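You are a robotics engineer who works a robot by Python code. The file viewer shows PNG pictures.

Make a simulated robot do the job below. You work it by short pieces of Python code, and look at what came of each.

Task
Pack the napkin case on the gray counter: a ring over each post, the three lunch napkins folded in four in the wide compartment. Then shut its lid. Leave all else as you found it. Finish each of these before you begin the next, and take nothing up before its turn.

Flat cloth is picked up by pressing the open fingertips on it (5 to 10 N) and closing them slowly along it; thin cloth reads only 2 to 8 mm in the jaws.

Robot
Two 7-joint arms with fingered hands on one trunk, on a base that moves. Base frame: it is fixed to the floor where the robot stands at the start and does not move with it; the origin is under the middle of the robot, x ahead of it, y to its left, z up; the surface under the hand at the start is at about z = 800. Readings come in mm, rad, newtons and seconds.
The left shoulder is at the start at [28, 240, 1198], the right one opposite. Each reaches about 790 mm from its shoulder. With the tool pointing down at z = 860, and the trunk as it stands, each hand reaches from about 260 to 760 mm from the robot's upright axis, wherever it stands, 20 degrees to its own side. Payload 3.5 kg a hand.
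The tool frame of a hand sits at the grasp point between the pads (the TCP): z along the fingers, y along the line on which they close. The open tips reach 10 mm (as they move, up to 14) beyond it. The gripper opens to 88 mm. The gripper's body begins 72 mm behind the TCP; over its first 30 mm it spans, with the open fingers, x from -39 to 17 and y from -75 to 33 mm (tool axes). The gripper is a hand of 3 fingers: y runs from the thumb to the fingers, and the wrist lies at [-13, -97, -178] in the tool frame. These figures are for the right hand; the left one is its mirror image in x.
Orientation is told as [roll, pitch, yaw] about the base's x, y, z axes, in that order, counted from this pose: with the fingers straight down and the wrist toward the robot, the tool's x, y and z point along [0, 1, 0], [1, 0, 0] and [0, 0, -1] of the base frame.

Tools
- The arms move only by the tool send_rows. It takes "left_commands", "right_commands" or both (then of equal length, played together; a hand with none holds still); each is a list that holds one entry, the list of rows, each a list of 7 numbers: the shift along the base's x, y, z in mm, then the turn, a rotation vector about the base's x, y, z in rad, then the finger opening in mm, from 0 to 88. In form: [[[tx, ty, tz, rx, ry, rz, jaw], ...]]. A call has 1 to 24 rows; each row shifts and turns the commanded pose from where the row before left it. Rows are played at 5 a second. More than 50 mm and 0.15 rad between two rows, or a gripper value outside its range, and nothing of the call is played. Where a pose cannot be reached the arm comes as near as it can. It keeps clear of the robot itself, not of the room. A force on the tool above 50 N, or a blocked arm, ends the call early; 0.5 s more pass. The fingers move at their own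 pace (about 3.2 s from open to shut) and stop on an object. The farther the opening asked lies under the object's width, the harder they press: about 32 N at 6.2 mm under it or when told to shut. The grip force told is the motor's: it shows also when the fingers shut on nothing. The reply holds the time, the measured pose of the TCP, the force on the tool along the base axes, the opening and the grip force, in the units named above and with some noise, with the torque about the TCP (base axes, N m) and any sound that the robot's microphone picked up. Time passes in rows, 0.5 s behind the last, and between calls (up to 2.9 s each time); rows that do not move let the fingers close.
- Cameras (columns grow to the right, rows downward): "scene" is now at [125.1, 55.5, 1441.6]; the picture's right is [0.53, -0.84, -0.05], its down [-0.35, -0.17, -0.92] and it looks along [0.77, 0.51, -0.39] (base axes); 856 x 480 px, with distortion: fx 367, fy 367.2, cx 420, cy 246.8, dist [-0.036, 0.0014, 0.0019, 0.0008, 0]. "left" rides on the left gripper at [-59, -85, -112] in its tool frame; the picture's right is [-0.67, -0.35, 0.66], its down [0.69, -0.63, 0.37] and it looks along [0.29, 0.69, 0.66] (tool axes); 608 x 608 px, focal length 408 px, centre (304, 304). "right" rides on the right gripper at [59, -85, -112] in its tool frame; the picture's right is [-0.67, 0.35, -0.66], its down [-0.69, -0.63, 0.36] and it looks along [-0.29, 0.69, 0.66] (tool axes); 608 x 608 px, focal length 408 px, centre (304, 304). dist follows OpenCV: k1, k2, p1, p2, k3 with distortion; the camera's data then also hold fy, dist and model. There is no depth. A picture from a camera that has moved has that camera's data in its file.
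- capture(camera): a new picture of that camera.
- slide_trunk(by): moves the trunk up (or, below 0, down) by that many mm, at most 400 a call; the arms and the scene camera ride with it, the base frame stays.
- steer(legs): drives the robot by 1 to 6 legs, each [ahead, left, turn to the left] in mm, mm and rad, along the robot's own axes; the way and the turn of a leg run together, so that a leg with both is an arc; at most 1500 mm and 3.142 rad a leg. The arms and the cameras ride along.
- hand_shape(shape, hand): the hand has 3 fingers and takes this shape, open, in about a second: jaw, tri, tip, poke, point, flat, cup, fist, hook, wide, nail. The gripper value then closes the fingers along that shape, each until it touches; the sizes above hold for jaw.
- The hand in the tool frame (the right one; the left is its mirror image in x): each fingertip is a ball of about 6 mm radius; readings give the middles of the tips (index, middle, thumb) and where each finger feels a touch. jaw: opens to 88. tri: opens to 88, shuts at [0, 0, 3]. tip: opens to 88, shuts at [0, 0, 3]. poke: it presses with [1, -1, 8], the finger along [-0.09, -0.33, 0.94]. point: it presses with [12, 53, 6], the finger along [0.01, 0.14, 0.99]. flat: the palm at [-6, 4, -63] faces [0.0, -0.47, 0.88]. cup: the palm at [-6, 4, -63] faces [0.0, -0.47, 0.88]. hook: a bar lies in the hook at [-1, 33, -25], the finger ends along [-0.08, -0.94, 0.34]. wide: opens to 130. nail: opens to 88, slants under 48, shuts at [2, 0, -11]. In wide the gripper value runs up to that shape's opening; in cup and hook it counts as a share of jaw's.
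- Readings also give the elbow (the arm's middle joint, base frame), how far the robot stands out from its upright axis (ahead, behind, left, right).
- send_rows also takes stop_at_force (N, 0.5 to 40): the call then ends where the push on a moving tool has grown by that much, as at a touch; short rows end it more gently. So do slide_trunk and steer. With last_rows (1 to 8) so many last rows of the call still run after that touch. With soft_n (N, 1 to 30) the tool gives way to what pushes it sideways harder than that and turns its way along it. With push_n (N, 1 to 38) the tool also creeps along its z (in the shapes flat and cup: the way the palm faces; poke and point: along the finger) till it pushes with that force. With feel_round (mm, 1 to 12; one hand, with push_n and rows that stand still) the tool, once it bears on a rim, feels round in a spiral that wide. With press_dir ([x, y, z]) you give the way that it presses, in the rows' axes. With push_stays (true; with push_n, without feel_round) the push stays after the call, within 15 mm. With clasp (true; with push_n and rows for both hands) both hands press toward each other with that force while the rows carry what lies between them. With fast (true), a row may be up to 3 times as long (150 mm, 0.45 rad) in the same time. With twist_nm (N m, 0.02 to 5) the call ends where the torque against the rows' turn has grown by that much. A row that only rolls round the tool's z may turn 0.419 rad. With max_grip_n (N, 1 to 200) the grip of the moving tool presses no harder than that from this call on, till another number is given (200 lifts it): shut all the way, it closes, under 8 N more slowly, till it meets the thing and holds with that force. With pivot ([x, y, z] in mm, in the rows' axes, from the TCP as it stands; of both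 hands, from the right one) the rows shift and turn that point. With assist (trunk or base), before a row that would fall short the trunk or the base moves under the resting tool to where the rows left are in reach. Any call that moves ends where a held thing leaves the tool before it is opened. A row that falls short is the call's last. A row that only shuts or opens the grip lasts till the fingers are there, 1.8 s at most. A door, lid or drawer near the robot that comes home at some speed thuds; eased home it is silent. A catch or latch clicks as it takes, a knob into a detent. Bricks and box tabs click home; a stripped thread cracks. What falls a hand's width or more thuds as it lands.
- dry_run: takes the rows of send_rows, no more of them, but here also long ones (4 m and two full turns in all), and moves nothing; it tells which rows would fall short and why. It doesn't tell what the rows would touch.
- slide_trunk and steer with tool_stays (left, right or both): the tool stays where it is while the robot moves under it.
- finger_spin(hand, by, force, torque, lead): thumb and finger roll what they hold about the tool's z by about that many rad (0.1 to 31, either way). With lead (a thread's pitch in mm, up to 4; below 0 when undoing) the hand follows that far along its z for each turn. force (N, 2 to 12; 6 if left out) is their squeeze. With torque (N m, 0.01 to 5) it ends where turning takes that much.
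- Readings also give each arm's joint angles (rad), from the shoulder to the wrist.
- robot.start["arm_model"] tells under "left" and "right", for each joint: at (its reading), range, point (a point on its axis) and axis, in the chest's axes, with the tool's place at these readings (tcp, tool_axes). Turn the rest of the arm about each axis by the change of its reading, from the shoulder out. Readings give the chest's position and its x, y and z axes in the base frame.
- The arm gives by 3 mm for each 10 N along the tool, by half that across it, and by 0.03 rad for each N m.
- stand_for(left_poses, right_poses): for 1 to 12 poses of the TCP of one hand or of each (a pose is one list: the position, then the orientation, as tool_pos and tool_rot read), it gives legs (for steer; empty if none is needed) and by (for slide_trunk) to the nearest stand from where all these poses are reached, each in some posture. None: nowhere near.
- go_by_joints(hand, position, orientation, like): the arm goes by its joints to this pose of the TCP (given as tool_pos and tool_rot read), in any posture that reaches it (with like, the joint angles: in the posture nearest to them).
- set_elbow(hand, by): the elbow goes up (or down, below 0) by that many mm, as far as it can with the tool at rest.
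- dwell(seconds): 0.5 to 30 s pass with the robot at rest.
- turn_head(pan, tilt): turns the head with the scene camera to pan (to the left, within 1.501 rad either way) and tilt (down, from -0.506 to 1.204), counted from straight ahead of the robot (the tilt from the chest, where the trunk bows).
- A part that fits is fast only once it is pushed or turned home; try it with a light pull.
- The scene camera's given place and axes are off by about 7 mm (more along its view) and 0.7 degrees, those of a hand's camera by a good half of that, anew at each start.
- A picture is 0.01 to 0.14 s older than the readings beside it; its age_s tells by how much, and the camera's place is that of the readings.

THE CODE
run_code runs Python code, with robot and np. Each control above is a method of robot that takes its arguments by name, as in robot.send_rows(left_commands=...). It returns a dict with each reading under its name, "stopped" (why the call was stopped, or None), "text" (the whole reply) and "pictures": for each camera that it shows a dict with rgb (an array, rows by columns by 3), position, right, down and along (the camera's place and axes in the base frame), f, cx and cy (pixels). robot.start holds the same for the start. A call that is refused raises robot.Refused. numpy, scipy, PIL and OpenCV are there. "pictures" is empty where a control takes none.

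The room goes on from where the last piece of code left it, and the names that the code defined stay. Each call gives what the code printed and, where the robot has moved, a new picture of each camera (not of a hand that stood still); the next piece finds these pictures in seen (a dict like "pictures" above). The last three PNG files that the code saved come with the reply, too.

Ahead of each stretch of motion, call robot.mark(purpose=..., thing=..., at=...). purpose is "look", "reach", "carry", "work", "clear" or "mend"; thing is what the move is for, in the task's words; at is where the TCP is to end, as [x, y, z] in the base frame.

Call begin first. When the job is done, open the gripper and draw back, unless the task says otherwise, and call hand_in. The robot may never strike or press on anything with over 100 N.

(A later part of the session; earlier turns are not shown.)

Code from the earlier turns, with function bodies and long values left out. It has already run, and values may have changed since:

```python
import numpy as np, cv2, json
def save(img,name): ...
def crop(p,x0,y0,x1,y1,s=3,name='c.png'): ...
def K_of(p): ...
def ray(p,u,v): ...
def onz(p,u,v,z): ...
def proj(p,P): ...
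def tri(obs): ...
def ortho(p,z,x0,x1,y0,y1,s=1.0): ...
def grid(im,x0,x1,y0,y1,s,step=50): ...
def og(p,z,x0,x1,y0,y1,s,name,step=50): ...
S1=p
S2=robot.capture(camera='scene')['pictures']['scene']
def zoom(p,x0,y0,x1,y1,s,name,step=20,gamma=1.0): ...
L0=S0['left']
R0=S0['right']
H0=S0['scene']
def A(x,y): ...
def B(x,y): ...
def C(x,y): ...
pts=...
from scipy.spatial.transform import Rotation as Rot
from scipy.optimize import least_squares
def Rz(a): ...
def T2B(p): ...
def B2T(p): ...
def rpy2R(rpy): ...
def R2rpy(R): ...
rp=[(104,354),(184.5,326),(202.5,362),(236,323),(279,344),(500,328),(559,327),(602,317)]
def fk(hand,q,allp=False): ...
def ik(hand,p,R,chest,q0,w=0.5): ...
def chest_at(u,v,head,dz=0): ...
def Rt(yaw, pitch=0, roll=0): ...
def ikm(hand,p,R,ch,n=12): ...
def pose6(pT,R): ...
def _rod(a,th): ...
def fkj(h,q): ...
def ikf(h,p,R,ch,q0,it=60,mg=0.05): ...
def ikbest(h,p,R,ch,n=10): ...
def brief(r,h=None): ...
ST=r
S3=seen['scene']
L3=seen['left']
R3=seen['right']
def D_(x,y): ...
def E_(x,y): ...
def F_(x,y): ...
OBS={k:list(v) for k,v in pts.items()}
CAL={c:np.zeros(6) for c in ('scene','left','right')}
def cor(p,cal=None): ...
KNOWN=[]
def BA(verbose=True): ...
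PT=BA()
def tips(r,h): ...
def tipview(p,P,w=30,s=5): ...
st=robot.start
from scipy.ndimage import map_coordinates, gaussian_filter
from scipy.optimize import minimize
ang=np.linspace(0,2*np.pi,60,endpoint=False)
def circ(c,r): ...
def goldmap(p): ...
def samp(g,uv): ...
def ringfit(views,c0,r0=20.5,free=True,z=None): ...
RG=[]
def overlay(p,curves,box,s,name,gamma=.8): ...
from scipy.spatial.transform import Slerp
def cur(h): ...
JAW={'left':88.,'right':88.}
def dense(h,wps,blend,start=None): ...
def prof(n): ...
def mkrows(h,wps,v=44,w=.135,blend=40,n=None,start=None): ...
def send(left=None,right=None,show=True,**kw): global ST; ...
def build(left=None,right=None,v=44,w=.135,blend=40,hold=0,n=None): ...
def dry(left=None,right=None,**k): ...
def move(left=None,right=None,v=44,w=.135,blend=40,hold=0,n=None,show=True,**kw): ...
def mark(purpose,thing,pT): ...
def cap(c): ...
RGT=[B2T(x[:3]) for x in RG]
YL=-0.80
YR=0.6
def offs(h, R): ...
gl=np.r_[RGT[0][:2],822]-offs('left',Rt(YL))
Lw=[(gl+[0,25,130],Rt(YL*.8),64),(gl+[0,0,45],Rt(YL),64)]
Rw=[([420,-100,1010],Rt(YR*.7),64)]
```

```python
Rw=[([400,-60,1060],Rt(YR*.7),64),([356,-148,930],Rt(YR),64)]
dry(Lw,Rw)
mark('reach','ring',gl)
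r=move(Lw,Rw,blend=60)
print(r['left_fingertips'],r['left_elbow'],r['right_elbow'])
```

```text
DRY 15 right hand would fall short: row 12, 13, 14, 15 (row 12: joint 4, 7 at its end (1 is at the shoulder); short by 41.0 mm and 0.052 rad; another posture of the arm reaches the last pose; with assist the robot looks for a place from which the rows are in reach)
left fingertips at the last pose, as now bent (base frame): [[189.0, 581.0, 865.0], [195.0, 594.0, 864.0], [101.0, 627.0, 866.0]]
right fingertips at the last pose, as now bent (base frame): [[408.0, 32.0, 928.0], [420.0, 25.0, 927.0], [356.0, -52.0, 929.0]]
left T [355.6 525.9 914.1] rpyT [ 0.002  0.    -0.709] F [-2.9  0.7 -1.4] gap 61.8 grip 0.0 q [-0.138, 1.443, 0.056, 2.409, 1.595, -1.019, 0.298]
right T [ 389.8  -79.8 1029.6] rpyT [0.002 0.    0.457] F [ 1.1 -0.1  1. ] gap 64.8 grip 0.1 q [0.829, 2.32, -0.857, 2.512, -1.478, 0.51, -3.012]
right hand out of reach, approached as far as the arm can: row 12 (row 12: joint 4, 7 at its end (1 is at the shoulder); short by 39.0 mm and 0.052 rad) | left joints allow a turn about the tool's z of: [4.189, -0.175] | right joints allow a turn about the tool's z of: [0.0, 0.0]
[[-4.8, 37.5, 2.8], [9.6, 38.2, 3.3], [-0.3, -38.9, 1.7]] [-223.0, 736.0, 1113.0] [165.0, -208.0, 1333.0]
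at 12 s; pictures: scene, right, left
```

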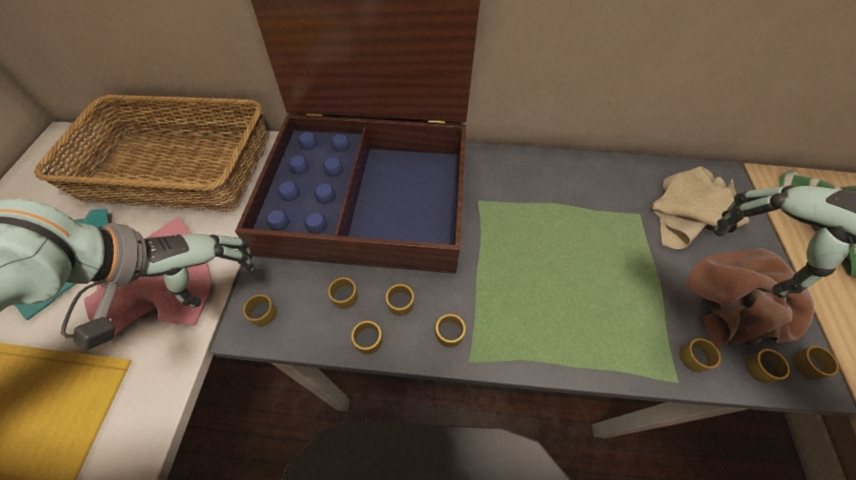

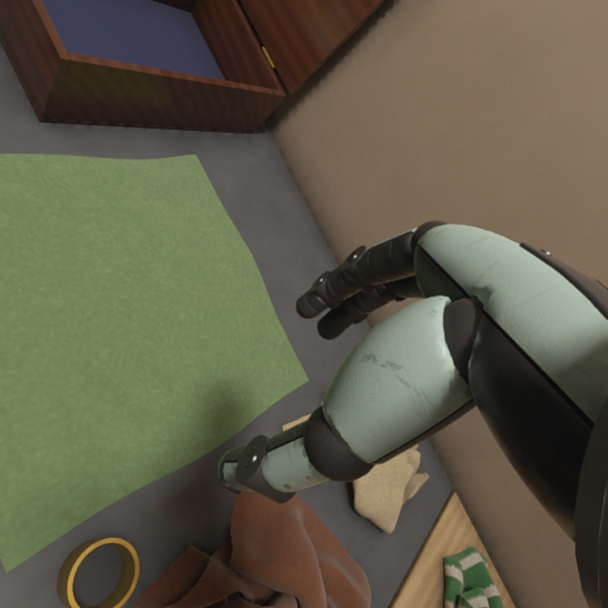

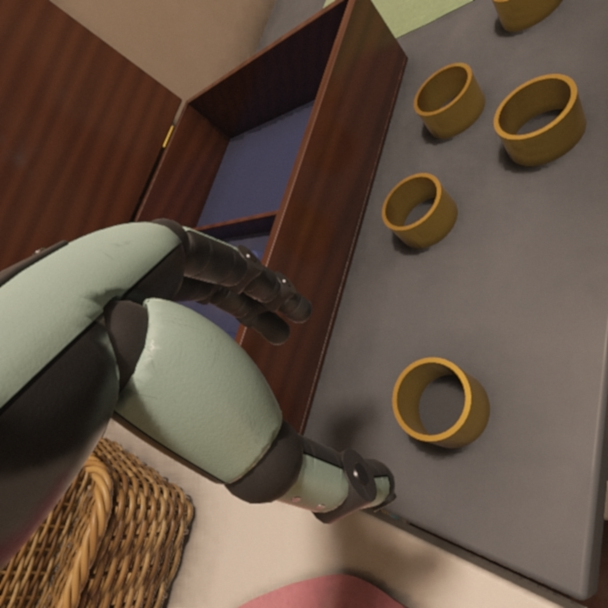

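```python
def pics(r=None):
    for c,p_ in seen.items(): p_['cam']=c
    return seen
pics();L4=seen['left'];R4=seen['right'];S4=seen['scene']
for i in range(4):
    x=ringfit([L4],T2B(RGT[i]),r0=20.2,free=False,z=824.3); y=ringfit([L4,S3],T2B(RGT[i]))
    print(i,RGT[i].round(1),B2T([x[0],x[1],824.3]).round(1),B2T(y[:3]).round(1),y[3])
x=ringfit([R4],T2B(RGT[5]),r0=20.2,free=False,z=824.3);print(B2T([x[0],x[1],824.3]))
overlay(L4,[circ(T2B(RGT[i]),22) for i in range(4)],(300,0,608,480),2,'a.png')
def go(left=None,right=None,v=44,w=.135,blend=40,hold=0,n=None,show=True,**kw):
    import io,contextlib
    b=io.StringIO()
    with contextlib.redirect_stdout(b): d=dry(left,right,v=v,w=w,blend=blend,n=n)
    if 'every row is in reach' not in d['text']: print(b.getvalue()); raise RuntimeError('out of reach, nothing moved')
    return move(left,right,v,w,blend,hold,n,show,**kw)
PO={(c,i):np.array([u,v]) for c,v in (('L',517.0),('R',451.0)) for i,u in enumerate((502,566,630,694))}
gl=np.r_[RGT[0][:2],822]-offs('left',Rt(YL));pl=np.r_[PO['L',3],869]-offs('left',Rt(YL))
dry([(gl+[0,0,40],Rt(YL)),(gl,),(gl+[0,0,100],),(pl+[0,0,55],),(pl,)])
```

```text
0 [358.4 514.8 822.7] [358.3 512.5 824.3] [357.1 512.8 826.5] 20.07676846247009
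1 [400.2 389.8 823.8] [400.6 387.7 824.3] [399.3 389.1 826.1] 20.035935731776643
2 [332.7 338.4 824.4] [333.1 336.3 824.3] [332.3 338.1 826.1] 20.029459543206695
3 [397.6 297.7 824.5] [398.2 295.5 824.3] [397.1 297.5 825.9] 20.069025938448043
[ 354.07946796 -150.69276427  824.3       ]
DRY 14 every row is in reach
left fingertips at the last pose, as now bent (base frame): [[491.0, 710.0, 866.0], [497.0, 723.0, 866.0], [424.0, 747.0, 867.0]]
at 12 s; pictures: scene, a.png
```

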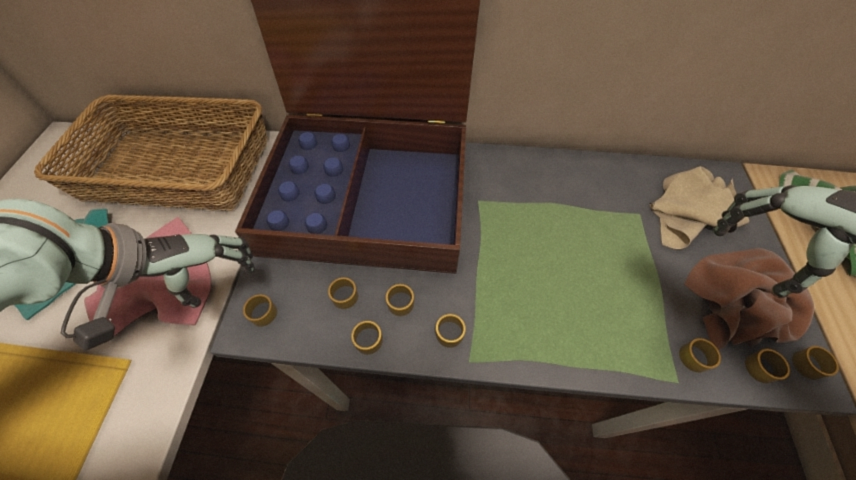

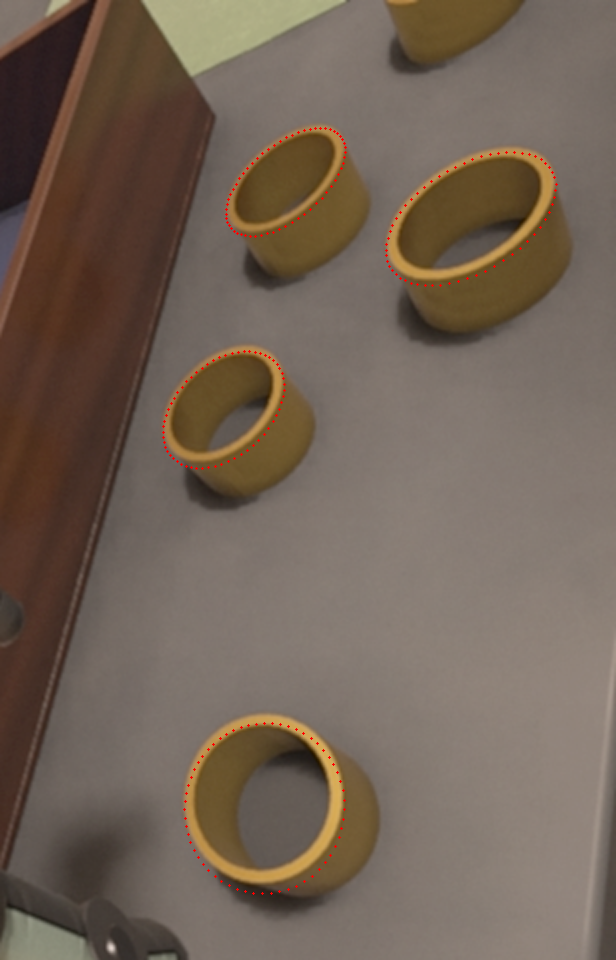

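```python
RGT[0]=np.array([358.0,513,824.5])
for i in (1,2,3,4): RGT[i]=RGT[i]+[0,-1.2,0]
ZG=819.
def pick(h,i,yaw,via=(),op=62):
    R=Rt(yaw);g=np.r_[RGT[i][:2],ZG]-offs(h,R)
    mark('reach','ring',g)
    wp=list(via)+[(g+[0,0,45],R,op),(g,R,op)]
    r=go(**{h:wp},blend=30)
    if r['stopped']: raise RuntimeError('stopped')
    rows=[[0,0,0,0,0,0,30]]*2
    r=send(**{h:rows},max_grip_n=12)
    print(r[h+'_fingertips'])
    return r
r=pick('left',0,YL)
print(r['text'])
```

```text
left T [356.5 511.2 818.6] rpyT [-0.002  0.002 -0.799] F [-3.3 -1.7 -0.9] gap 60.7 grip 0.0 q [-0.04, 1.196, -0.258, 2.264, 1.384, -1.002, 0.091]
left joints allow a turn about the tool's z of: [4.363, -2.269]
left T [355.9 511.4 819. ] rpyT [-0.002  0.002 -0.797] F [-3.  -1.3 -1.1] gap 35.1 grip 11.8 q [-0.044, 1.197, -0.257, 2.265, 1.384, -1.0, 0.091]
left joints allow a turn about the tool's z of: [4.363, -2.269]
left_touch: [[-3.9, 21.4, 2.8], [9.1, 21.2, 4.2], [-0.5, -19.6, 2.8]]
[[-4.8, 23.6, 2.8], [10.0, 25.2, 3.6], [0.0, -24.1, 2.3]]
t: 14.7
left_tool_pos: [147.0, 605.4, 819.0]
left_tool_rot: [-0.002, 0.002, -0.427]
left_wrist_force: [-2.3, -2.3, -1.1]
left_mean force: [-2.45, -2.16, -0.89]
left_moment: [0.2, -0.41, 0.33]
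left_finger_gap: 35.1
left_finger_force: 11.8
left_shape: jaw
left_fingertips: [[-4.8, 23.6, 2.8], [10.0, 25.2, 3.6], [0.0, -24.1, 2.3]]
left_touch: [[-3.9, 21.4, 2.8], [9.1, 21.2, 4.2], [-0.5, -19.6, 2.8]]
left_joint angles: [-0.044, 1.197, -0.257, 2.265, 1.384, -1.0, 0.091]
left_elbow: [-215.0, 716.0, 1034.0]
right_tool_pos: [392.5, 66.7, 1029.6]
right_tool_rot: [0.002, 0.0, 0.827]
right_wrist_force: [1.0, 0.3, 1.1]
right_mean force: [0.92, 0.26, 1.12]
right_moment: [-0.23, 0.19, 0.36]
right_finger_gap: 64.8
right_finger_force: 0.0
right_shape: jaw
right_fingertips: [[5.0, 38.7, 3.7], [-8.6, 37.8, 2.0], [0.0, -37.7, 3.0]]
right_joint angles: [0.829, 2.32, -0.857, 2.512, -1.48, 0.51, -3.011]
right_elbow: [165.0, -208.0, 1333.0]
left joints allow a turn about the tool's z of: [4.363, -2.269]
trunk travel left (down, up): [-233.0, 221.0]
robot x, y, heading: [-49.2, 223.7, 0.422]
stands out: [400.0, 260.0, 600.0, 560.0]
chest position: [-39.6, 226.5, 1158.6]
chest axes: [[0.9034, 0.4085, -0.1303], [-0.412, 0.9112, 0.0], [0.1188, 0.0537, 0.9915]]
head pan, tilt: [0.051, 0.878]
at 15 s; pictures: scene, left
```

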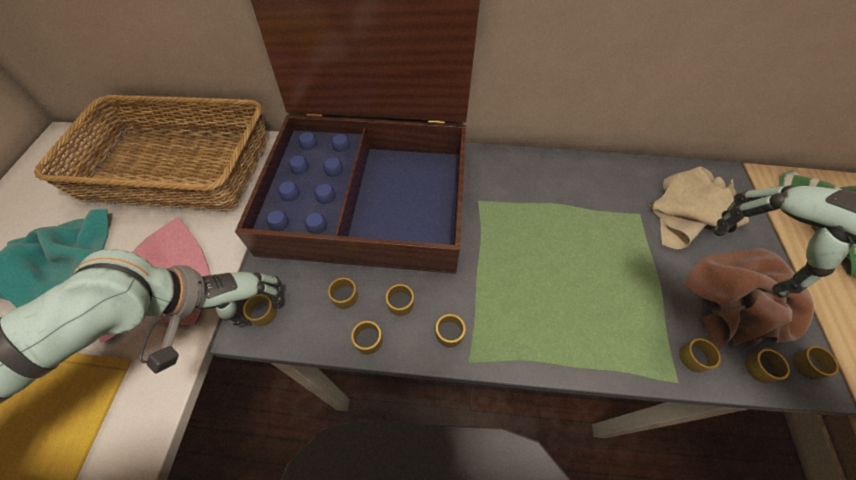

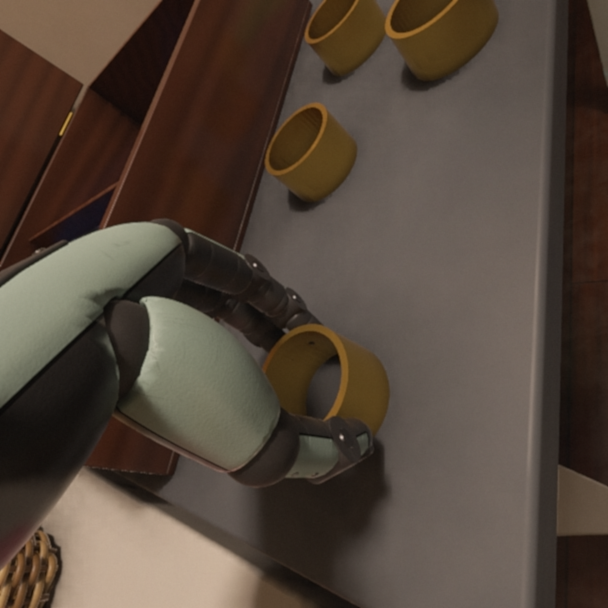

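```python
def carry(h,key,yaw,via=(),zh=893,d=(0,0)):
    R=Rt(yaw);p0=cur(h)[0];pl=np.r_[PO[key]+d,0]-offs(h,R)
    mark('carry','ring',pl+[0,0,869])
    return go(**{h:[([p0[0],p0[1],925],)]+list(via)+[(pl+[0,0,935],R),(pl+[0,0,zh],R)]},blend=35)
r=carry('left',('L',3),YL)
def held_ring(h,p_=None):
    p_=p_ or cap(h);pc=cor(p_);g=goldmap(p_);P=np.array(ST[h+'_tool_pos']);R=rpy2R(ST[h+'_tool_rot'])
    a=np.linspace(0,2*np.pi,90,endpoint=False)
    def pts_(x,r,dz=0):
        Q=np.c_[r*np.cos(a),r*np.sin(a),np.full(len(a),dz)]@Rot.from_rotvec([x[3],x[4],0]).as_matrix().T+x[:3]
        return P+Q@R.T
    def sc(x):
        v=samp(g,proj(pc,pts_(x,20.2)));w=samp(g,proj(pc,pts_(x,16.5)));o=samp(g,proj(pc,pts_(x,23.8)))
        e=np.sort(v-.5*(w+o))[20:].mean()
        return -e+20*(x[3]**2+x[4]**2)+0.01*(x[2]+5.5)**2
    sx=2.3 if h=='left' else -2
    best=min((sc(np.array([sx+i,1+j,-5.5+k,0,0])),i,j,k) for i in (-2,0,2) for j in (-2,0,2) for k in (-2,0,2))
    x0=np.array([sx+best[1],1+best[2],-5.5+best[3],0,0])
    s=minimize(sc,x0,method='Nelder-Mead',options=dict(initial_simplex=np.vstack([x0,x0+np.diag([1,1,1,.05,.05])]),xatol=.01,fatol=.01))
    x=s.x;bot=pts_(x,22,25)
    print('ring in tool',x.round(2),'bottom centre T',B2T(bot.mean(0)).round(1))
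    return p_,x,[pts_(x,22),pts_(x,18.5),bot]
p_,x,cv_=held_ring('left')
overlay(p_,cv_+[circ(T2B([*PO[k],863.5]),14) for k in PO],(200,100,608,560),2.5,'a.png',.6)
```

```text
left T [692.2 516.1 891.7] rpyT [ 0.003 -0.003 -0.808] F [-1.   0.4 -1.8] gap 34.4 grip 12.0 q [1.155, 0.674, -0.55, 0.78, 1.785, -1.363, -0.412]
left joints allow a turn about the tool's z of: [0.175, -2.269]
left_touch: [[-3.9, 20.3, 3.2], [9.4, 20.9, 4.1], [0.7, -19.9, 3.5]]
ring in tool [ 4.48  3.44 -3.05 -0.02 -0.01] bottom centre T [698.1 516.3 869.8]
at 18 s; pictures: scene, left, a.png
```

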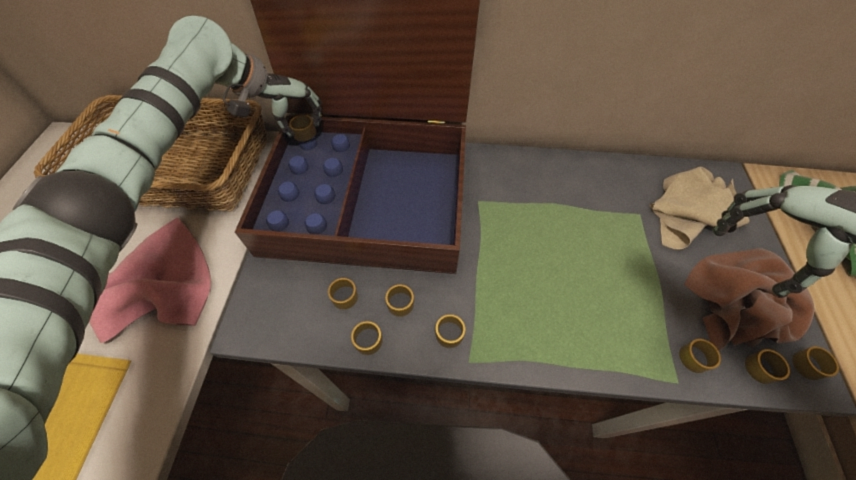

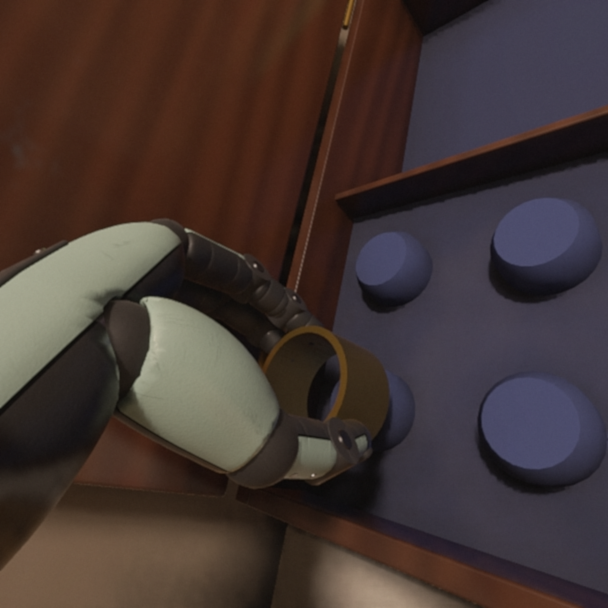

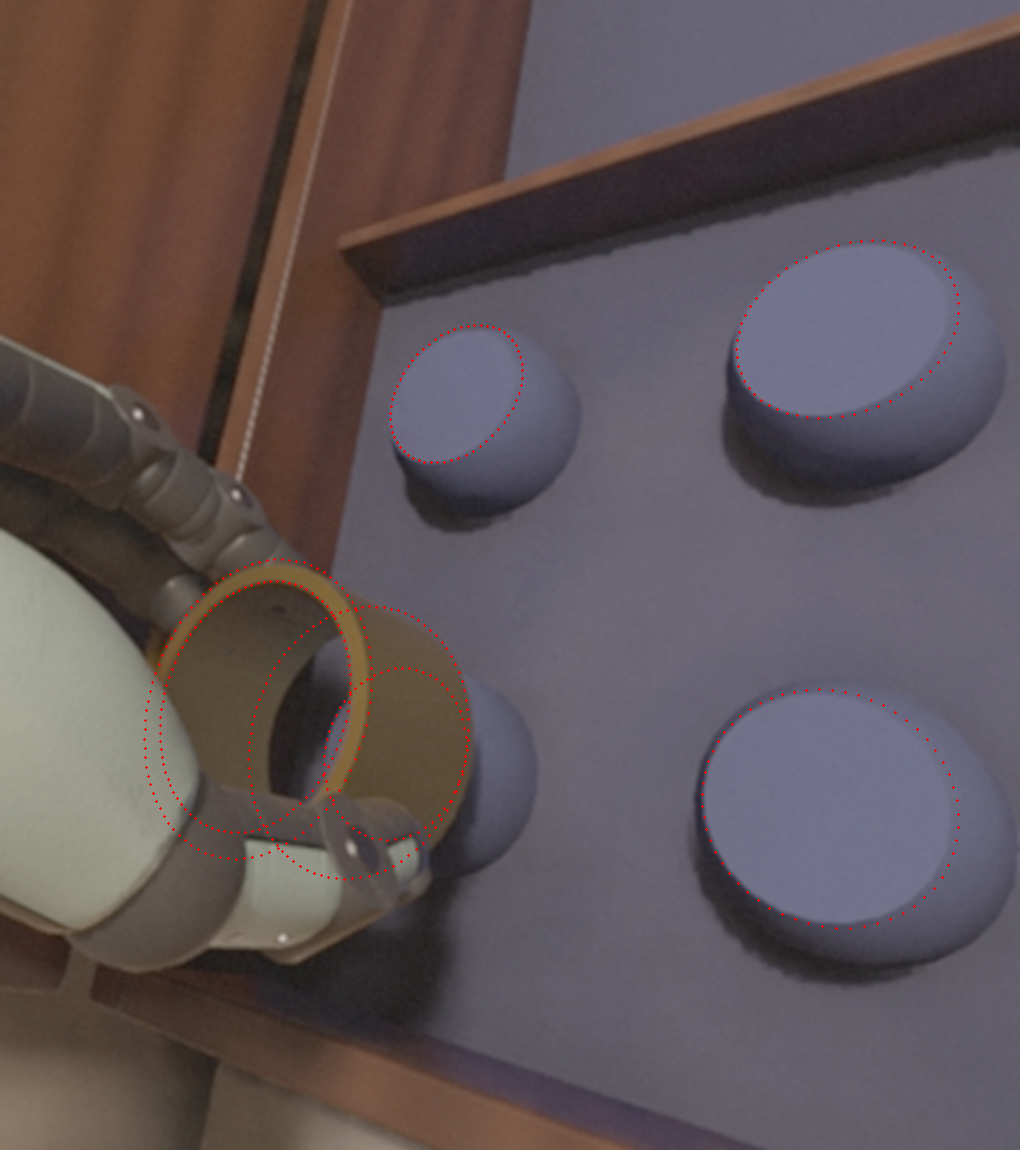

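```python
def offs(h,R): return B2T(R@np.array([2.6 if h=='left' else -2.3,0.9,0]))
def seat(h,key,yaw,z=867.5,d=(0,0)):
    R=Rt(yaw);pl=np.r_[PO[key]+d,z]-offs(h,R)
    r=go(**{h:[(pl+[0,0,17],R),(pl,R)]},v=9,blend=3,stop_at_force=7)
    return r
r=seat('left',('L',3),YL)
```

```text
left T [691.3 515.3 868.1] rpyT [ 0.002 -0.003 -0.799] F [-2.4 -0.7 -0.8] gap 34.4 grip 11.9 q [1.133, 0.644, -0.546, 0.742, 1.761, -1.314, -0.459]
left joints allow a turn about the tool's z of: [0.175, -2.269]
left_touch: [[-4.0, 19.7, 2.8], [8.9, 20.7, 4.4], [0.7, -19.5, 3.1]]
at 20 s; pictures: scene, left
```

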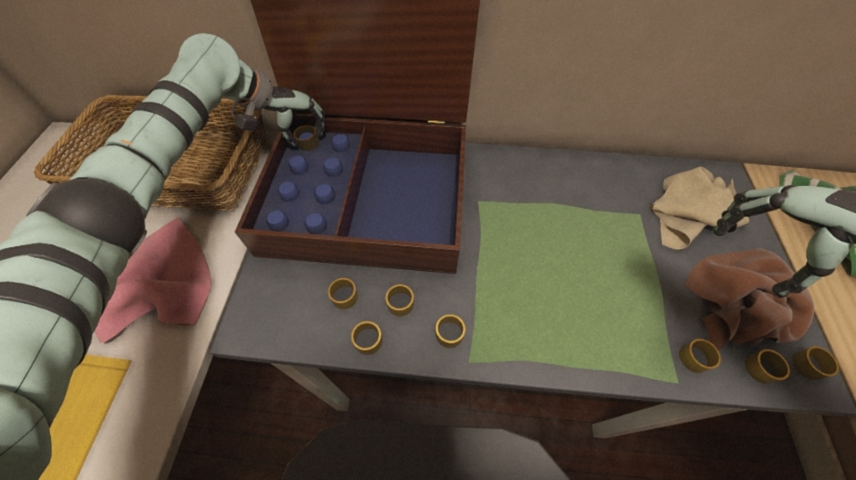

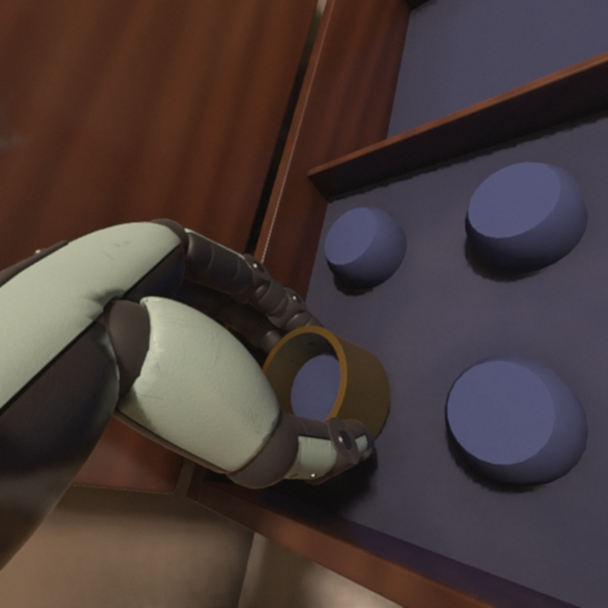

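```python
def release(h,op=50):
    p0=cur(h)[0];mark('clear','ring',p0+[0,0,50])
    return send(**{h:[[0,0,0,0,0,0,op]]*2},show=False)
def upvia(h,op=50):
    p0,R=cur(h);return [([p0[0],p0[1],925],R,op)]
def fetch(h,i,yaw,via=()):
    g=RGT[i]
    return pick(h,i,yaw,via=upvia(h)+list(via)+[([g[0]+15,g[1],915],Rt(yaw),60)],op=60)
r=release('left');brief(r,'left')
r=fetch('left',1,YL)
r=carry('left',('R',3),YL)
p_,x,cv_=held_ring('left')
overlay(p_,cv_+[circ(T2B([*PO[k],863.5]),14) for k in PO],(200,100,608,608),2,'a.png',.6)
```

```text
left T [689.6 516.8 867.8] rpyT [ 0.003 -0.004 -0.803] F [-8.6  0.3 -0.5] gap 50.0 grip 0.1 q [1.129, 0.648, -0.546, 0.745, 1.763, -1.316, -0.463]
left joints allow a turn about the tool's z of: [0.175, -2.269]
left_touch: [-, [12.1, 45.5, -9.9], -]
left T [399.2 385.9 819.6] rpyT [-0.003  0.    -0.794] F [-2.3 -0.9 -0.7] gap 60.3 grip 0.1 q [0.447, 0.956, -0.712, 2.258, 1.1, -1.248, 0.618]
left joints allow a turn about the tool's z of: [4.712, -1.745]
left T [399.3 385.9 820. ] rpyT [-0.003  0.    -0.794] F [-2.  -1.1 -0.6] gap 33.3 grip 11.7 q [0.447, 0.956, -0.712, 2.258, 1.1, -1.248, 0.618]
left joints allow a turn about the tool's z of: [4.712, -1.745]
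left_touch: [[-4.3, 17.8, 3.9], [8.2, 19.2, 3.5], [0.4, -22.6, 3.0]]
[[-5.4, 21.3, 3.8], [8.5, 23.1, 3.1], [-0.2, -26.0, 3.0]]
left T [691.8 449.9 892.3] rpyT [-0.002  0.003 -0.805] F [-2.7 -0.8 -0.3] gap 32.9 grip 12.1 q [1.162, 0.611, -0.604, 0.902, 1.688, -1.325, -0.229]
left joints allow a turn about the tool's z of: [0.349, -2.094]
left_touch: [[-4.0, 17.9, 3.8], [9.7, 19.3, 2.8], [-0.2, -22.5, 3.5]]
ring in tool [ 2.79 -0.42 -4.28  0.    0.02] bottom centre T [693.7 452.5 871.6]
at 28 s; pictures: scene, left, a.png
```

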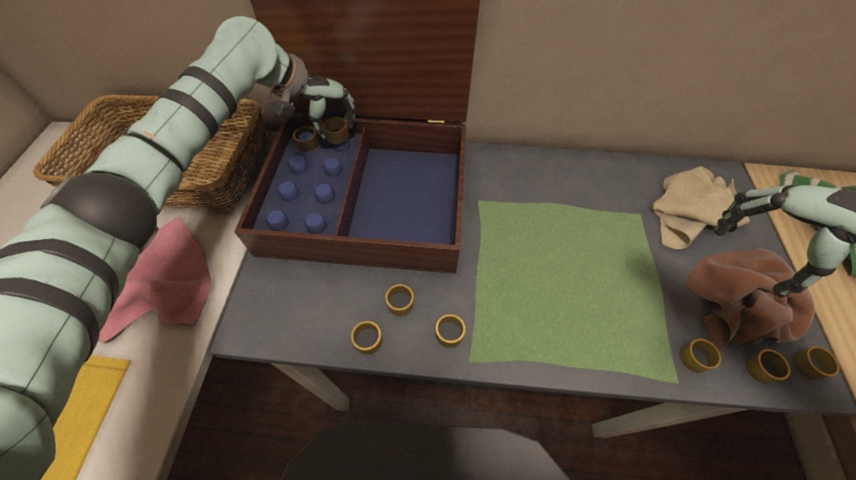

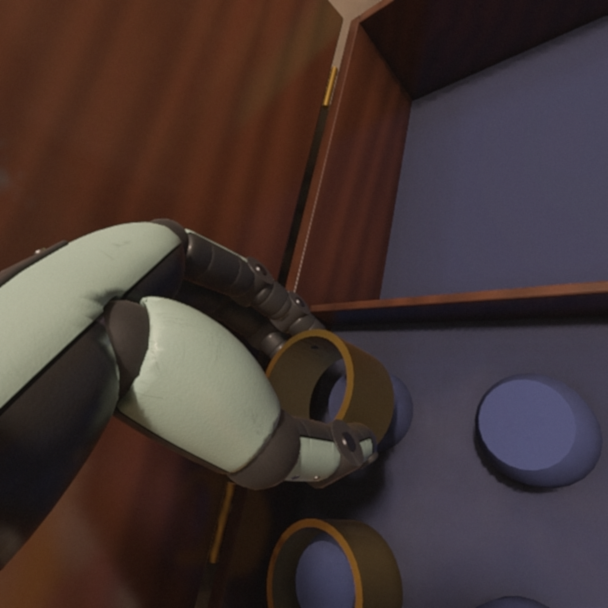

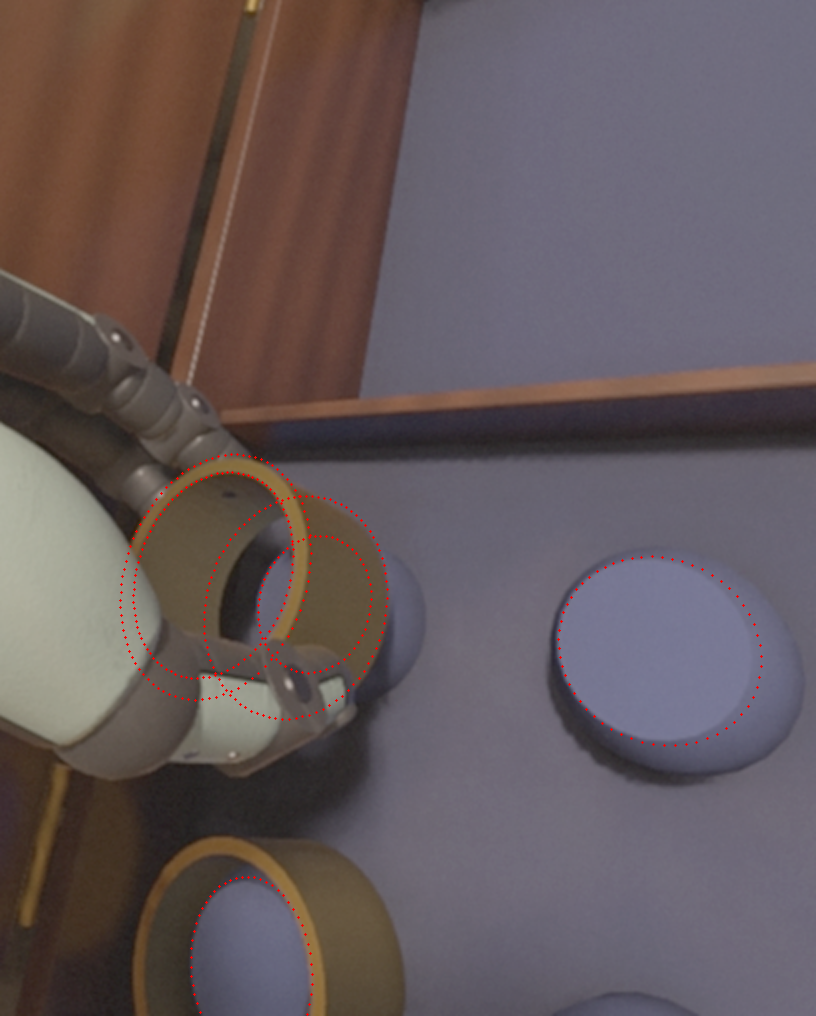

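```python
def ringoff(h,x,zg):
    c=np.array([-59 if h=='left' else 59,-85,-112.]);d=x[:3]-c;zt=-(824.8-zg)
    return c+d*(zt-c[2])/d[2]
def seat(h,key,yaw,o,z=868.5):
    R=Rt(yaw);pl=np.r_[PO[key],z]-B2T(R@np.r_[o[:2],0])
    return go(**{h:[(pl+[0,0,18],R),(pl,R)]},v=9,blend=3,stop_at_force=7)
o=ringoff('left',x,820);print(o)
r=seat('left',('R',3),-1.0,o)
if not r['stopped']:
    r=release('left',45);brief(r,'left')
```

```text
[ 2.4949707  -0.82135116 -4.8       ]
left T [692.8 449.7 868.1] rpyT [ 0.     0.    -0.995] F [-1.  -1.1 -1.2] gap 32.9 grip 12.2 q [1.21, 0.52, -0.552, 0.651, 1.791, -1.389, -0.574]
left joints allow a turn about the tool's z of: [0.0, -2.269]
left_touch: [[-4.0, 18.5, 3.9], [8.4, 17.9, 2.5], [0.1, -21.8, 3.0]]
left T [692.8 449.7 868.4] rpyT [ 0.     0.    -0.993] F [-1.  -1.2 -0.5] gap 45.9 grip 0.1 q [1.21, 0.52, -0.552, 0.651, 1.791, -1.389, -0.572]
left joints allow a turn about the tool's z of: [0.0, -2.269]
at 32 s; pictures: scene, left
```

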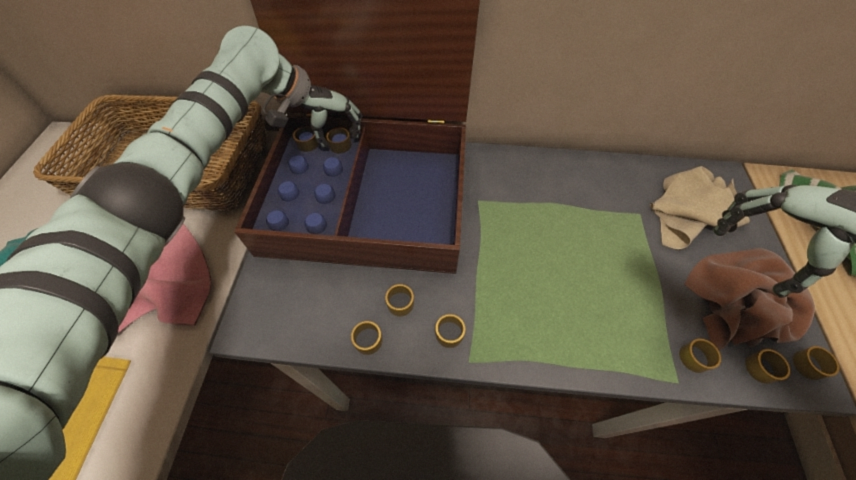

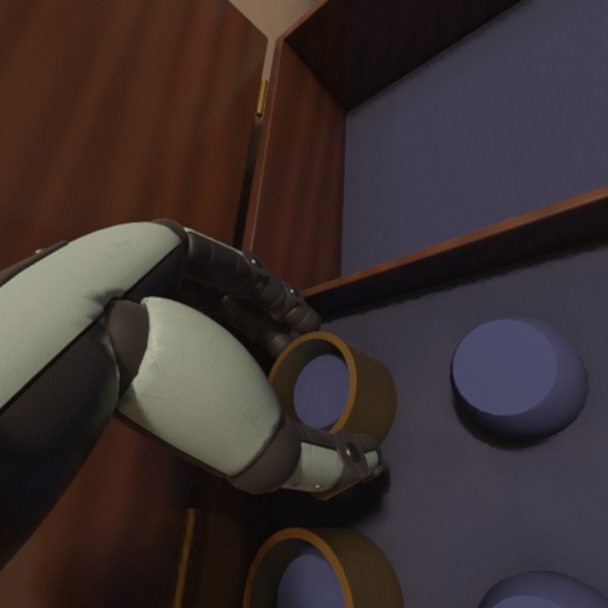

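```python
def upvia(h,op=45):
    p0,R=cur(h);return [([p0[0],p0[1],925],R,op)]
def offs(h,R): return B2T(R@np.array([2.5 if h=='left' else -2.3,0.2,0]))
def cycle(h,i,key,yaw_pick,yaw_put,via=(),via2=(),first=False):
    r=fetch(h,i,yaw_pick,via) if not first else None
    zg=cur(h)[0][2]
    assert 28<ST[h+'_finger_gap']<42,'grip?'
    r=carry(h,key,yaw_put,via2)
    if r['stopped']: raise RuntimeError('stopped')
    p_,x,cv_=held_ring(h);o=ringoff(h,x,zg);print('off',o.round(1))
    overlay(p_,cv_+[circ(T2B([*PO[k],863.5]),14) for k in PO],(200,100,608,608) if h=='left' else (0,100,408,608),1.5,'a.png',.6)
    assert abs(x[3])<.1 and abs(x[4])<.1 and np.linalg.norm(o[:2])<7,'ring pose?'
    r=seat(h,key,yaw_put,o)
    if r['stopped']: raise RuntimeError('stopped')
    r=release(h,45);brief(r,h)
cycle('left',3,('L',2),-.75,-.7)
```

```text
left T [395.1 294.2 819. ] rpyT [-0.002  0.    -0.756] F [-0.7  0.5 -0.2] gap 61.8 grip 0.1 q [0.639, 0.716, -0.949, 2.227, 0.934, -1.461, 0.972]
left joints allow a turn about the tool's z of: [4.887, -1.396]
left T [395.3 294.4 819.2] rpyT [ 0.     0.    -0.756] F [-0.6  0.3 -0.2] gap 34.8 grip 8.5 q [0.637, 0.716, -0.948, 2.229, 0.932, -1.461, 0.972]
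left joints allow a turn about the tool's z of: [4.887, -1.396]
left_touch: [[-4.0, 17.5, 2.2], [8.9, 18.6, 4.1], [1.3, -21.8, 3.0]]
[[-4.6, 22.3, 2.4], [9.2, 22.3, 3.8], [-0.1, -25.7, 2.9]]
left T [629.1 516.1 892.6] rpyT [-0.005 -0.002 -0.7  ] F [-2.9 -0.2 -2.2] gap 32.9 grip 12.0 q [0.908, 0.857, -0.515, 1.326, 1.677, -1.339, -0.016]
left joints allow a turn about the tool's z of: [0.873, -2.793]
left_touch: [[-3.9, 17.8, 3.6], [9.9, 19.2, 2.9], [1.0, -22.1, 2.2]]
ring in tool [ 4.89 -0.27 -4.72  0.01  0.01] bottom centre T [631.9 520.3 872.3]
off [ 4.4 -1.  -5.6]
left T [627.1 512.1 868. ] rpyT [ 0.007  0.    -0.7  ] F [-1.8  0.3  0.1] gap 32.9 grip 12.1 q [0.873, 0.829, -0.525, 1.321, 1.621, -1.286, -0.044]
left joints allow a turn about the tool's z of: [0.873, -2.618]
left_touch: [[-3.5, 18.1, 2.7], [8.8, 19.4, 2.7], [0.8, -22.3, 2.9]]
left T [627.2 512.  868.2] rpyT [ 0.007  0.    -0.7  ] F [-2.3  0.4  0.7] gap 45.5 grip 0.1 q [0.873, 0.829, -0.525, 1.321, 1.621, -1.286, -0.044]
left joints allow a turn about the tool's z of: [0.873, -2.618]
at 42 s; pictures: scene, left, a.png
```

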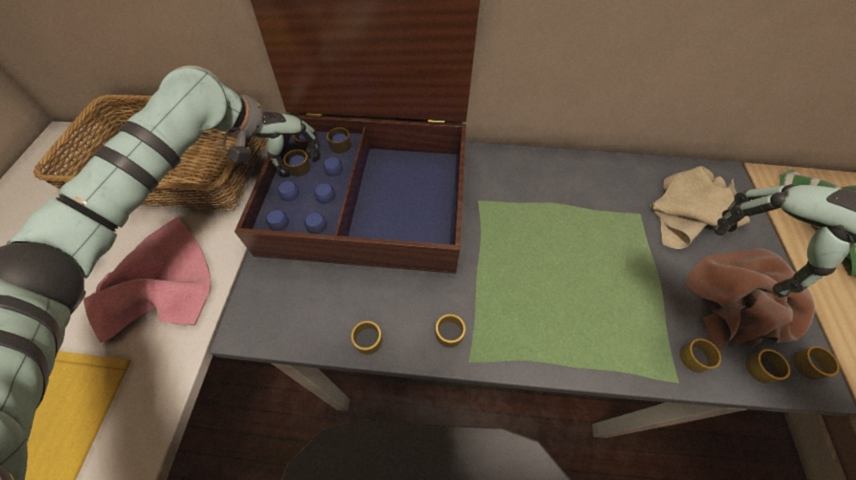

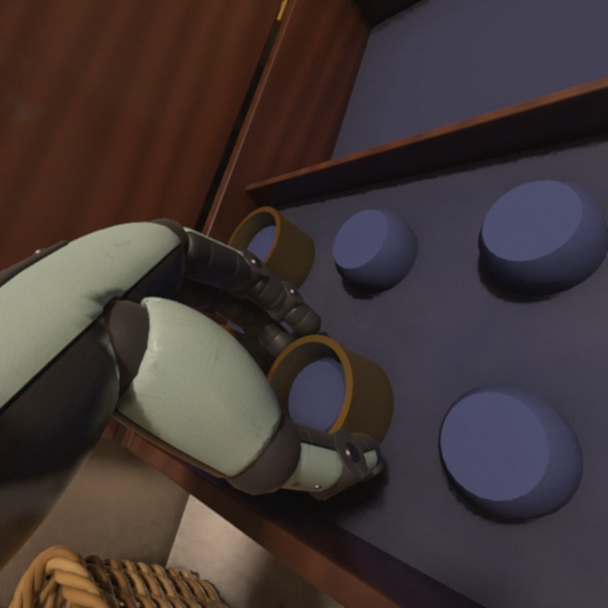

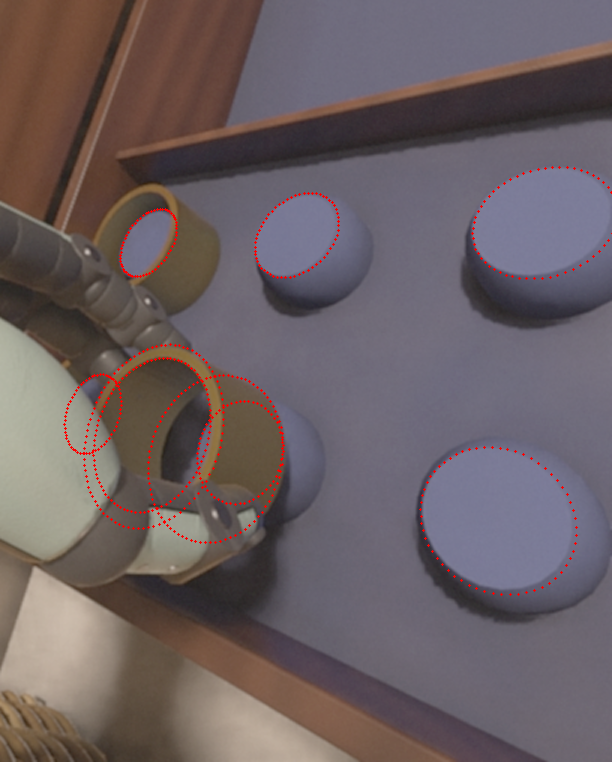

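```python
cycle('left',2,('R',2),-.8,-.8)
cycle('left',4,('L',1),-.8,-.7)
```

```text
DRY 13 left hand would fall short: row 10 (row 10: joint 4 at its end (1 is at the shoulder); short by 26.0 mm and 0.0 rad; another posture of the arm reaches the last pose; with assist the robot looks for a place from which the rows are in reach)
left fingertips at the last pose, as now bent (base frame): [[211.0, 417.0, 816.0], [218.0, 429.0, 816.0], [160.0, 446.0, 816.0]]

Traceback (most recent call last):
  File "code22", line 5, in cycle
    r=fetch(h,i,yaw_pick,via) if not first else None
      ~~~~~^^^^^^^^^^^^^^^^^^
  File "code20", line 8, in fetch
    return pick(h,i,yaw,via=upvia(h)+list(via)+[([g[0]+15,g[1],915],Rt(yaw),60)],op=60)
  File "code17", line 8, in pick
    r=go(**{h:wp},blend=30)
  File "code16", line 14, in go
    if 'every row is in reach' not in d['text']: print(b.getvalue()); raise RuntimeError('out of reach, nothing moved')
                                                                      ^^^^^^^^^^^^^^^^^^^^^^^^^^^^^^^^^^^^^^^^^^^^^^^^^
RuntimeError: out of reach, nothing moved
at 42 s; pictures: scene
```

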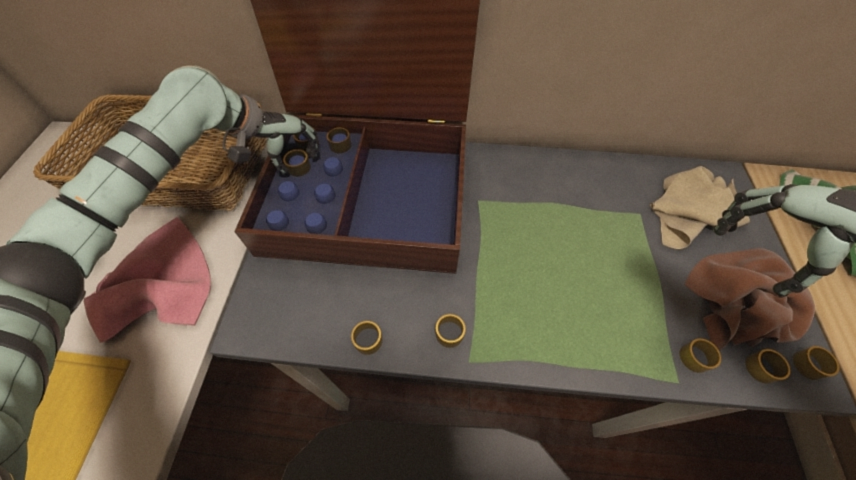

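```python
def ok(left=None,right=None,**k):
    import io,contextlib
    b=io.StringIO()
    with contextlib.redirect_stdout(b): d=dry(left,right,**k)
    return 'OK' if 'every row is in reach' in d['text'] else d['text'].split('\n')[0][:170]
for i,key in ((2,('R',2)),(4,('L',1))):
  for yaw in (-1.4,-1.2,-1.0,-.8,-.3,.3):
    g=np.r_[RGT[i][:2],ZG];R=Rt(yaw)
    w=upvia('left')+[([440,g[1]+50,915],R,60),(g+[8,0,38],R),(g,R)]
    w2=w+[(g+[5,0,30],),([410,g[1]+30,925],),([*PO[key],935],Rt(-.8))]
    print(i,yaw,ok(w,blend=30),'|',ok(w2,blend=10))
```

```text
2 -1.4 OK | OK
2 -1.2 OK | OK
2 -1.0 OK | OK
2 -0.8 OK | OK
2 -0.3 OK | OK
2 0.3 OK | OK
4 -1.4 OK | OK
4 -1.2 OK | OK
4 -1.0 OK | OK
4 -0.8 OK | OK
4 -0.3 OK | OK
4 0.3 OK | left hand would fall short: row 7, 8 (row 7: the arm would meet the robot's body; short by 5.0 mm and 0.0 rad; another posture of the arm reaches the last pose; with assi
at 42 s; pictures: scene
```

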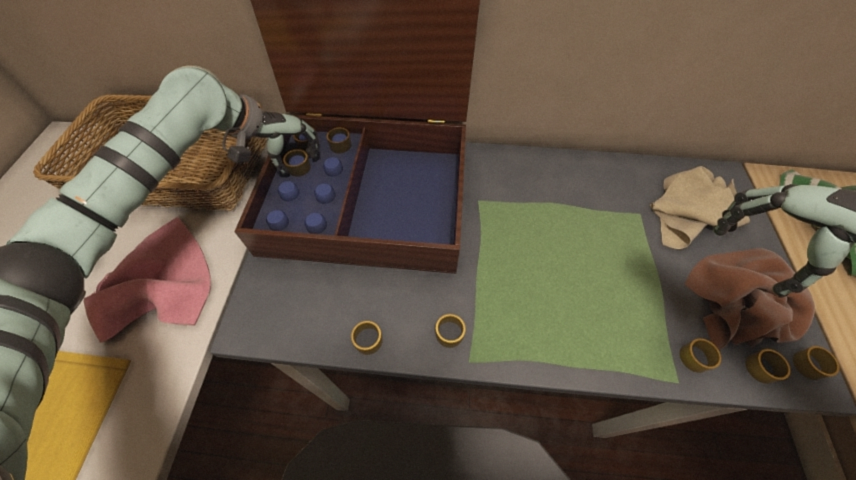

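```python
def pick(h,i,yaw,via=(),op=60,pre=(5,0,38)):
    R=Rt(yaw);g=np.r_[RGT[i][:2],ZG]-offs(h,R)
    mark('reach','ring',g)
    r=go(**{h:list(via)+[(g+pre,R,op),(g,R,op)]},blend=22)
    if r['stopped']: raise RuntimeError('stopped')
    return send(**{h:[[0,0,0,0,0,0,30]]*2},max_grip_n=12)
def fetch(h,i,yaw,via=()):
    return pick(h,i,yaw,via=upvia(h)+list(via))
def carry(h,key,yaw,via=(),zh=893):
    R=Rt(yaw);p0=cur(h)[0];pl=np.r_[PO[key],0]-offs(h,R)
    mark('carry','ring',pl+[0,0,869])
    return go(**{h:[(p0+[3,0,35],)]+list(via)+[(pl+[0,0,932],R),(pl+[0,0,zh],R)]},blend=30)
cycle('left',2,('R',2),-.8,-.8,via=[([430,385,918],Rt(-.8),60)],via2=[([405,365,925],)])
cycle('left',4,('L',1),-.8,-.7,via=[([430,270,918],Rt(-.8),60)],via2=[([405,265,925],)])
```

```text
left T [330.6 335.6 819.1] rpyT [ 0.004  0.    -0.798] F [-2.3  0.1 -2.1] gap 61.0 grip 0.1 q [0.386, 0.841, -0.859, 2.447, 0.883, -1.457, 0.873]
left joints allow a turn about the tool's z of: [5.061, -1.571]
left T [330.7 335.9 819.1] rpyT [ 0.002  0.002 -0.798] F [-2.2  0.1 -2.1] gap 35.9 grip 8.3 q [0.387, 0.841, -0.859, 2.447, 0.885, -1.457, 0.873]
left joints allow a turn about the tool's z of: [5.061, -1.571]
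left_touch: [[-3.9, 18.5, 3.0], [8.9, 19.4, 2.5], [1.9, -22.1, 2.4]]
left T [629.  450.  893.4] rpyT [-0.004 -0.002 -0.803] F [-2.   1.2 -0.5] gap 34.0 grip 12.0 q [0.963, 0.766, -0.578, 1.356, 1.644, -1.354, 0.021]
left joints allow a turn about the tool's z of: [1.047, -2.793]
left_touch: [[-3.8, 19.3, 4.3], [9.8, 19.5, 3.3], [1.2, -21.9, 1.7]]
ring in tool [ 4.06  1.25 -3.52  0.01  0.01] bottom centre T [632.9 452.2 871.9]
off [ 2.8 -0.5 -5.7]
left T [627.9 448.1 868. ] rpyT [-0.002 -0.002 -0.803] F [-3.2  0.2 -1.5] gap 34.0 grip 12.2 q [0.93, 0.738, -0.585, 1.332, 1.602, -1.306, -0.021]
left joints allow a turn about the tool's z of: [0.873, -2.618]
left_touch: [[-3.8, 19.2, 3.7], [7.5, 18.5, 3.1], [1.1, -21.9, 1.7]]
left T [627.8 448.  868.4] rpyT [-0.002 -0.002 -0.803] F [-3.1  0.2 -0.8] gap 45.1 grip 0.1 q [0.932, 0.738, -0.585, 1.332, 1.602, -1.306, -0.021]
left joints allow a turn about the tool's z of: [0.873, -2.618]
left T [353.2 213.9 819.4] rpyT [ 0.     0.004 -0.799] F [-3.4  0.8 -0.9] gap 61.4 grip 0.0 q [0.726, 0.487, -1.133, 2.21, 0.852, -1.649, 1.196]
left joints allow a turn about the tool's z of: [5.061, -1.047]
left T [353.3 214.1 819.5] rpyT [ 0.     0.004 -0.799] F [-3.4  0.9 -0.9] gap 35.9 grip 8.6 q [0.726, 0.489, -1.133, 2.21, 0.852, -1.648, 1.194]
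left joints allow a turn about the tool's z of: [5.061, -1.047]
left_touch: [[-3.4, 18.6, 3.6], [9.1, 20.2, 3.1], [-0.5, -21.3, 2.7]]
left T [564.2 515.7 892.2] rpyT [ 0.002  0.    -0.7  ] F [-2.9  1.2  1.6] gap 35.1 grip 11.9 q [0.714, 0.983, -0.449, 1.667, 1.642, -1.335, 0.143]
left joints allow a turn about the tool's z of: [2.094, -1.745]
left_touch: [[-3.0, 19.0, 3.4], [9.0, 20.2, 3.7], [0.0, -21.8, 1.8]]
ring in tool [ 4.35  1.33 -3.44 -0.01  0.01] bottom centre T [568.4 518.3 870.7]
off [ 3.3 -0.1 -5.3]
left T [564.3 514.  868.7] rpyT [ 0.002  0.002 -0.7  ] F [-1.8 -0.9 -0.4] gap 35.1 grip 12.0 q [0.686, 0.949, -0.461, 1.639, 1.597, -1.293, 0.105]
left joints allow a turn about the tool's z of: [4.189, -1.92]
left_touch: [[-2.9, 19.4, 3.5], [9.2, 19.9, 3.0], [-0.1, -22.7, 1.7]]
left T [564.3 513.8 868.7] rpyT [ 0.004  0.    -0.7  ] F [-1.7 -0.7 -0.1] gap 44.0 grip 0.0 q [0.684, 0.949, -0.461, 1.641, 1.595, -1.293, 0.105]
left joints allow a turn about the tool's z of: [4.189, -1.92]
at 61 s; pictures: scene, left, a.png
```

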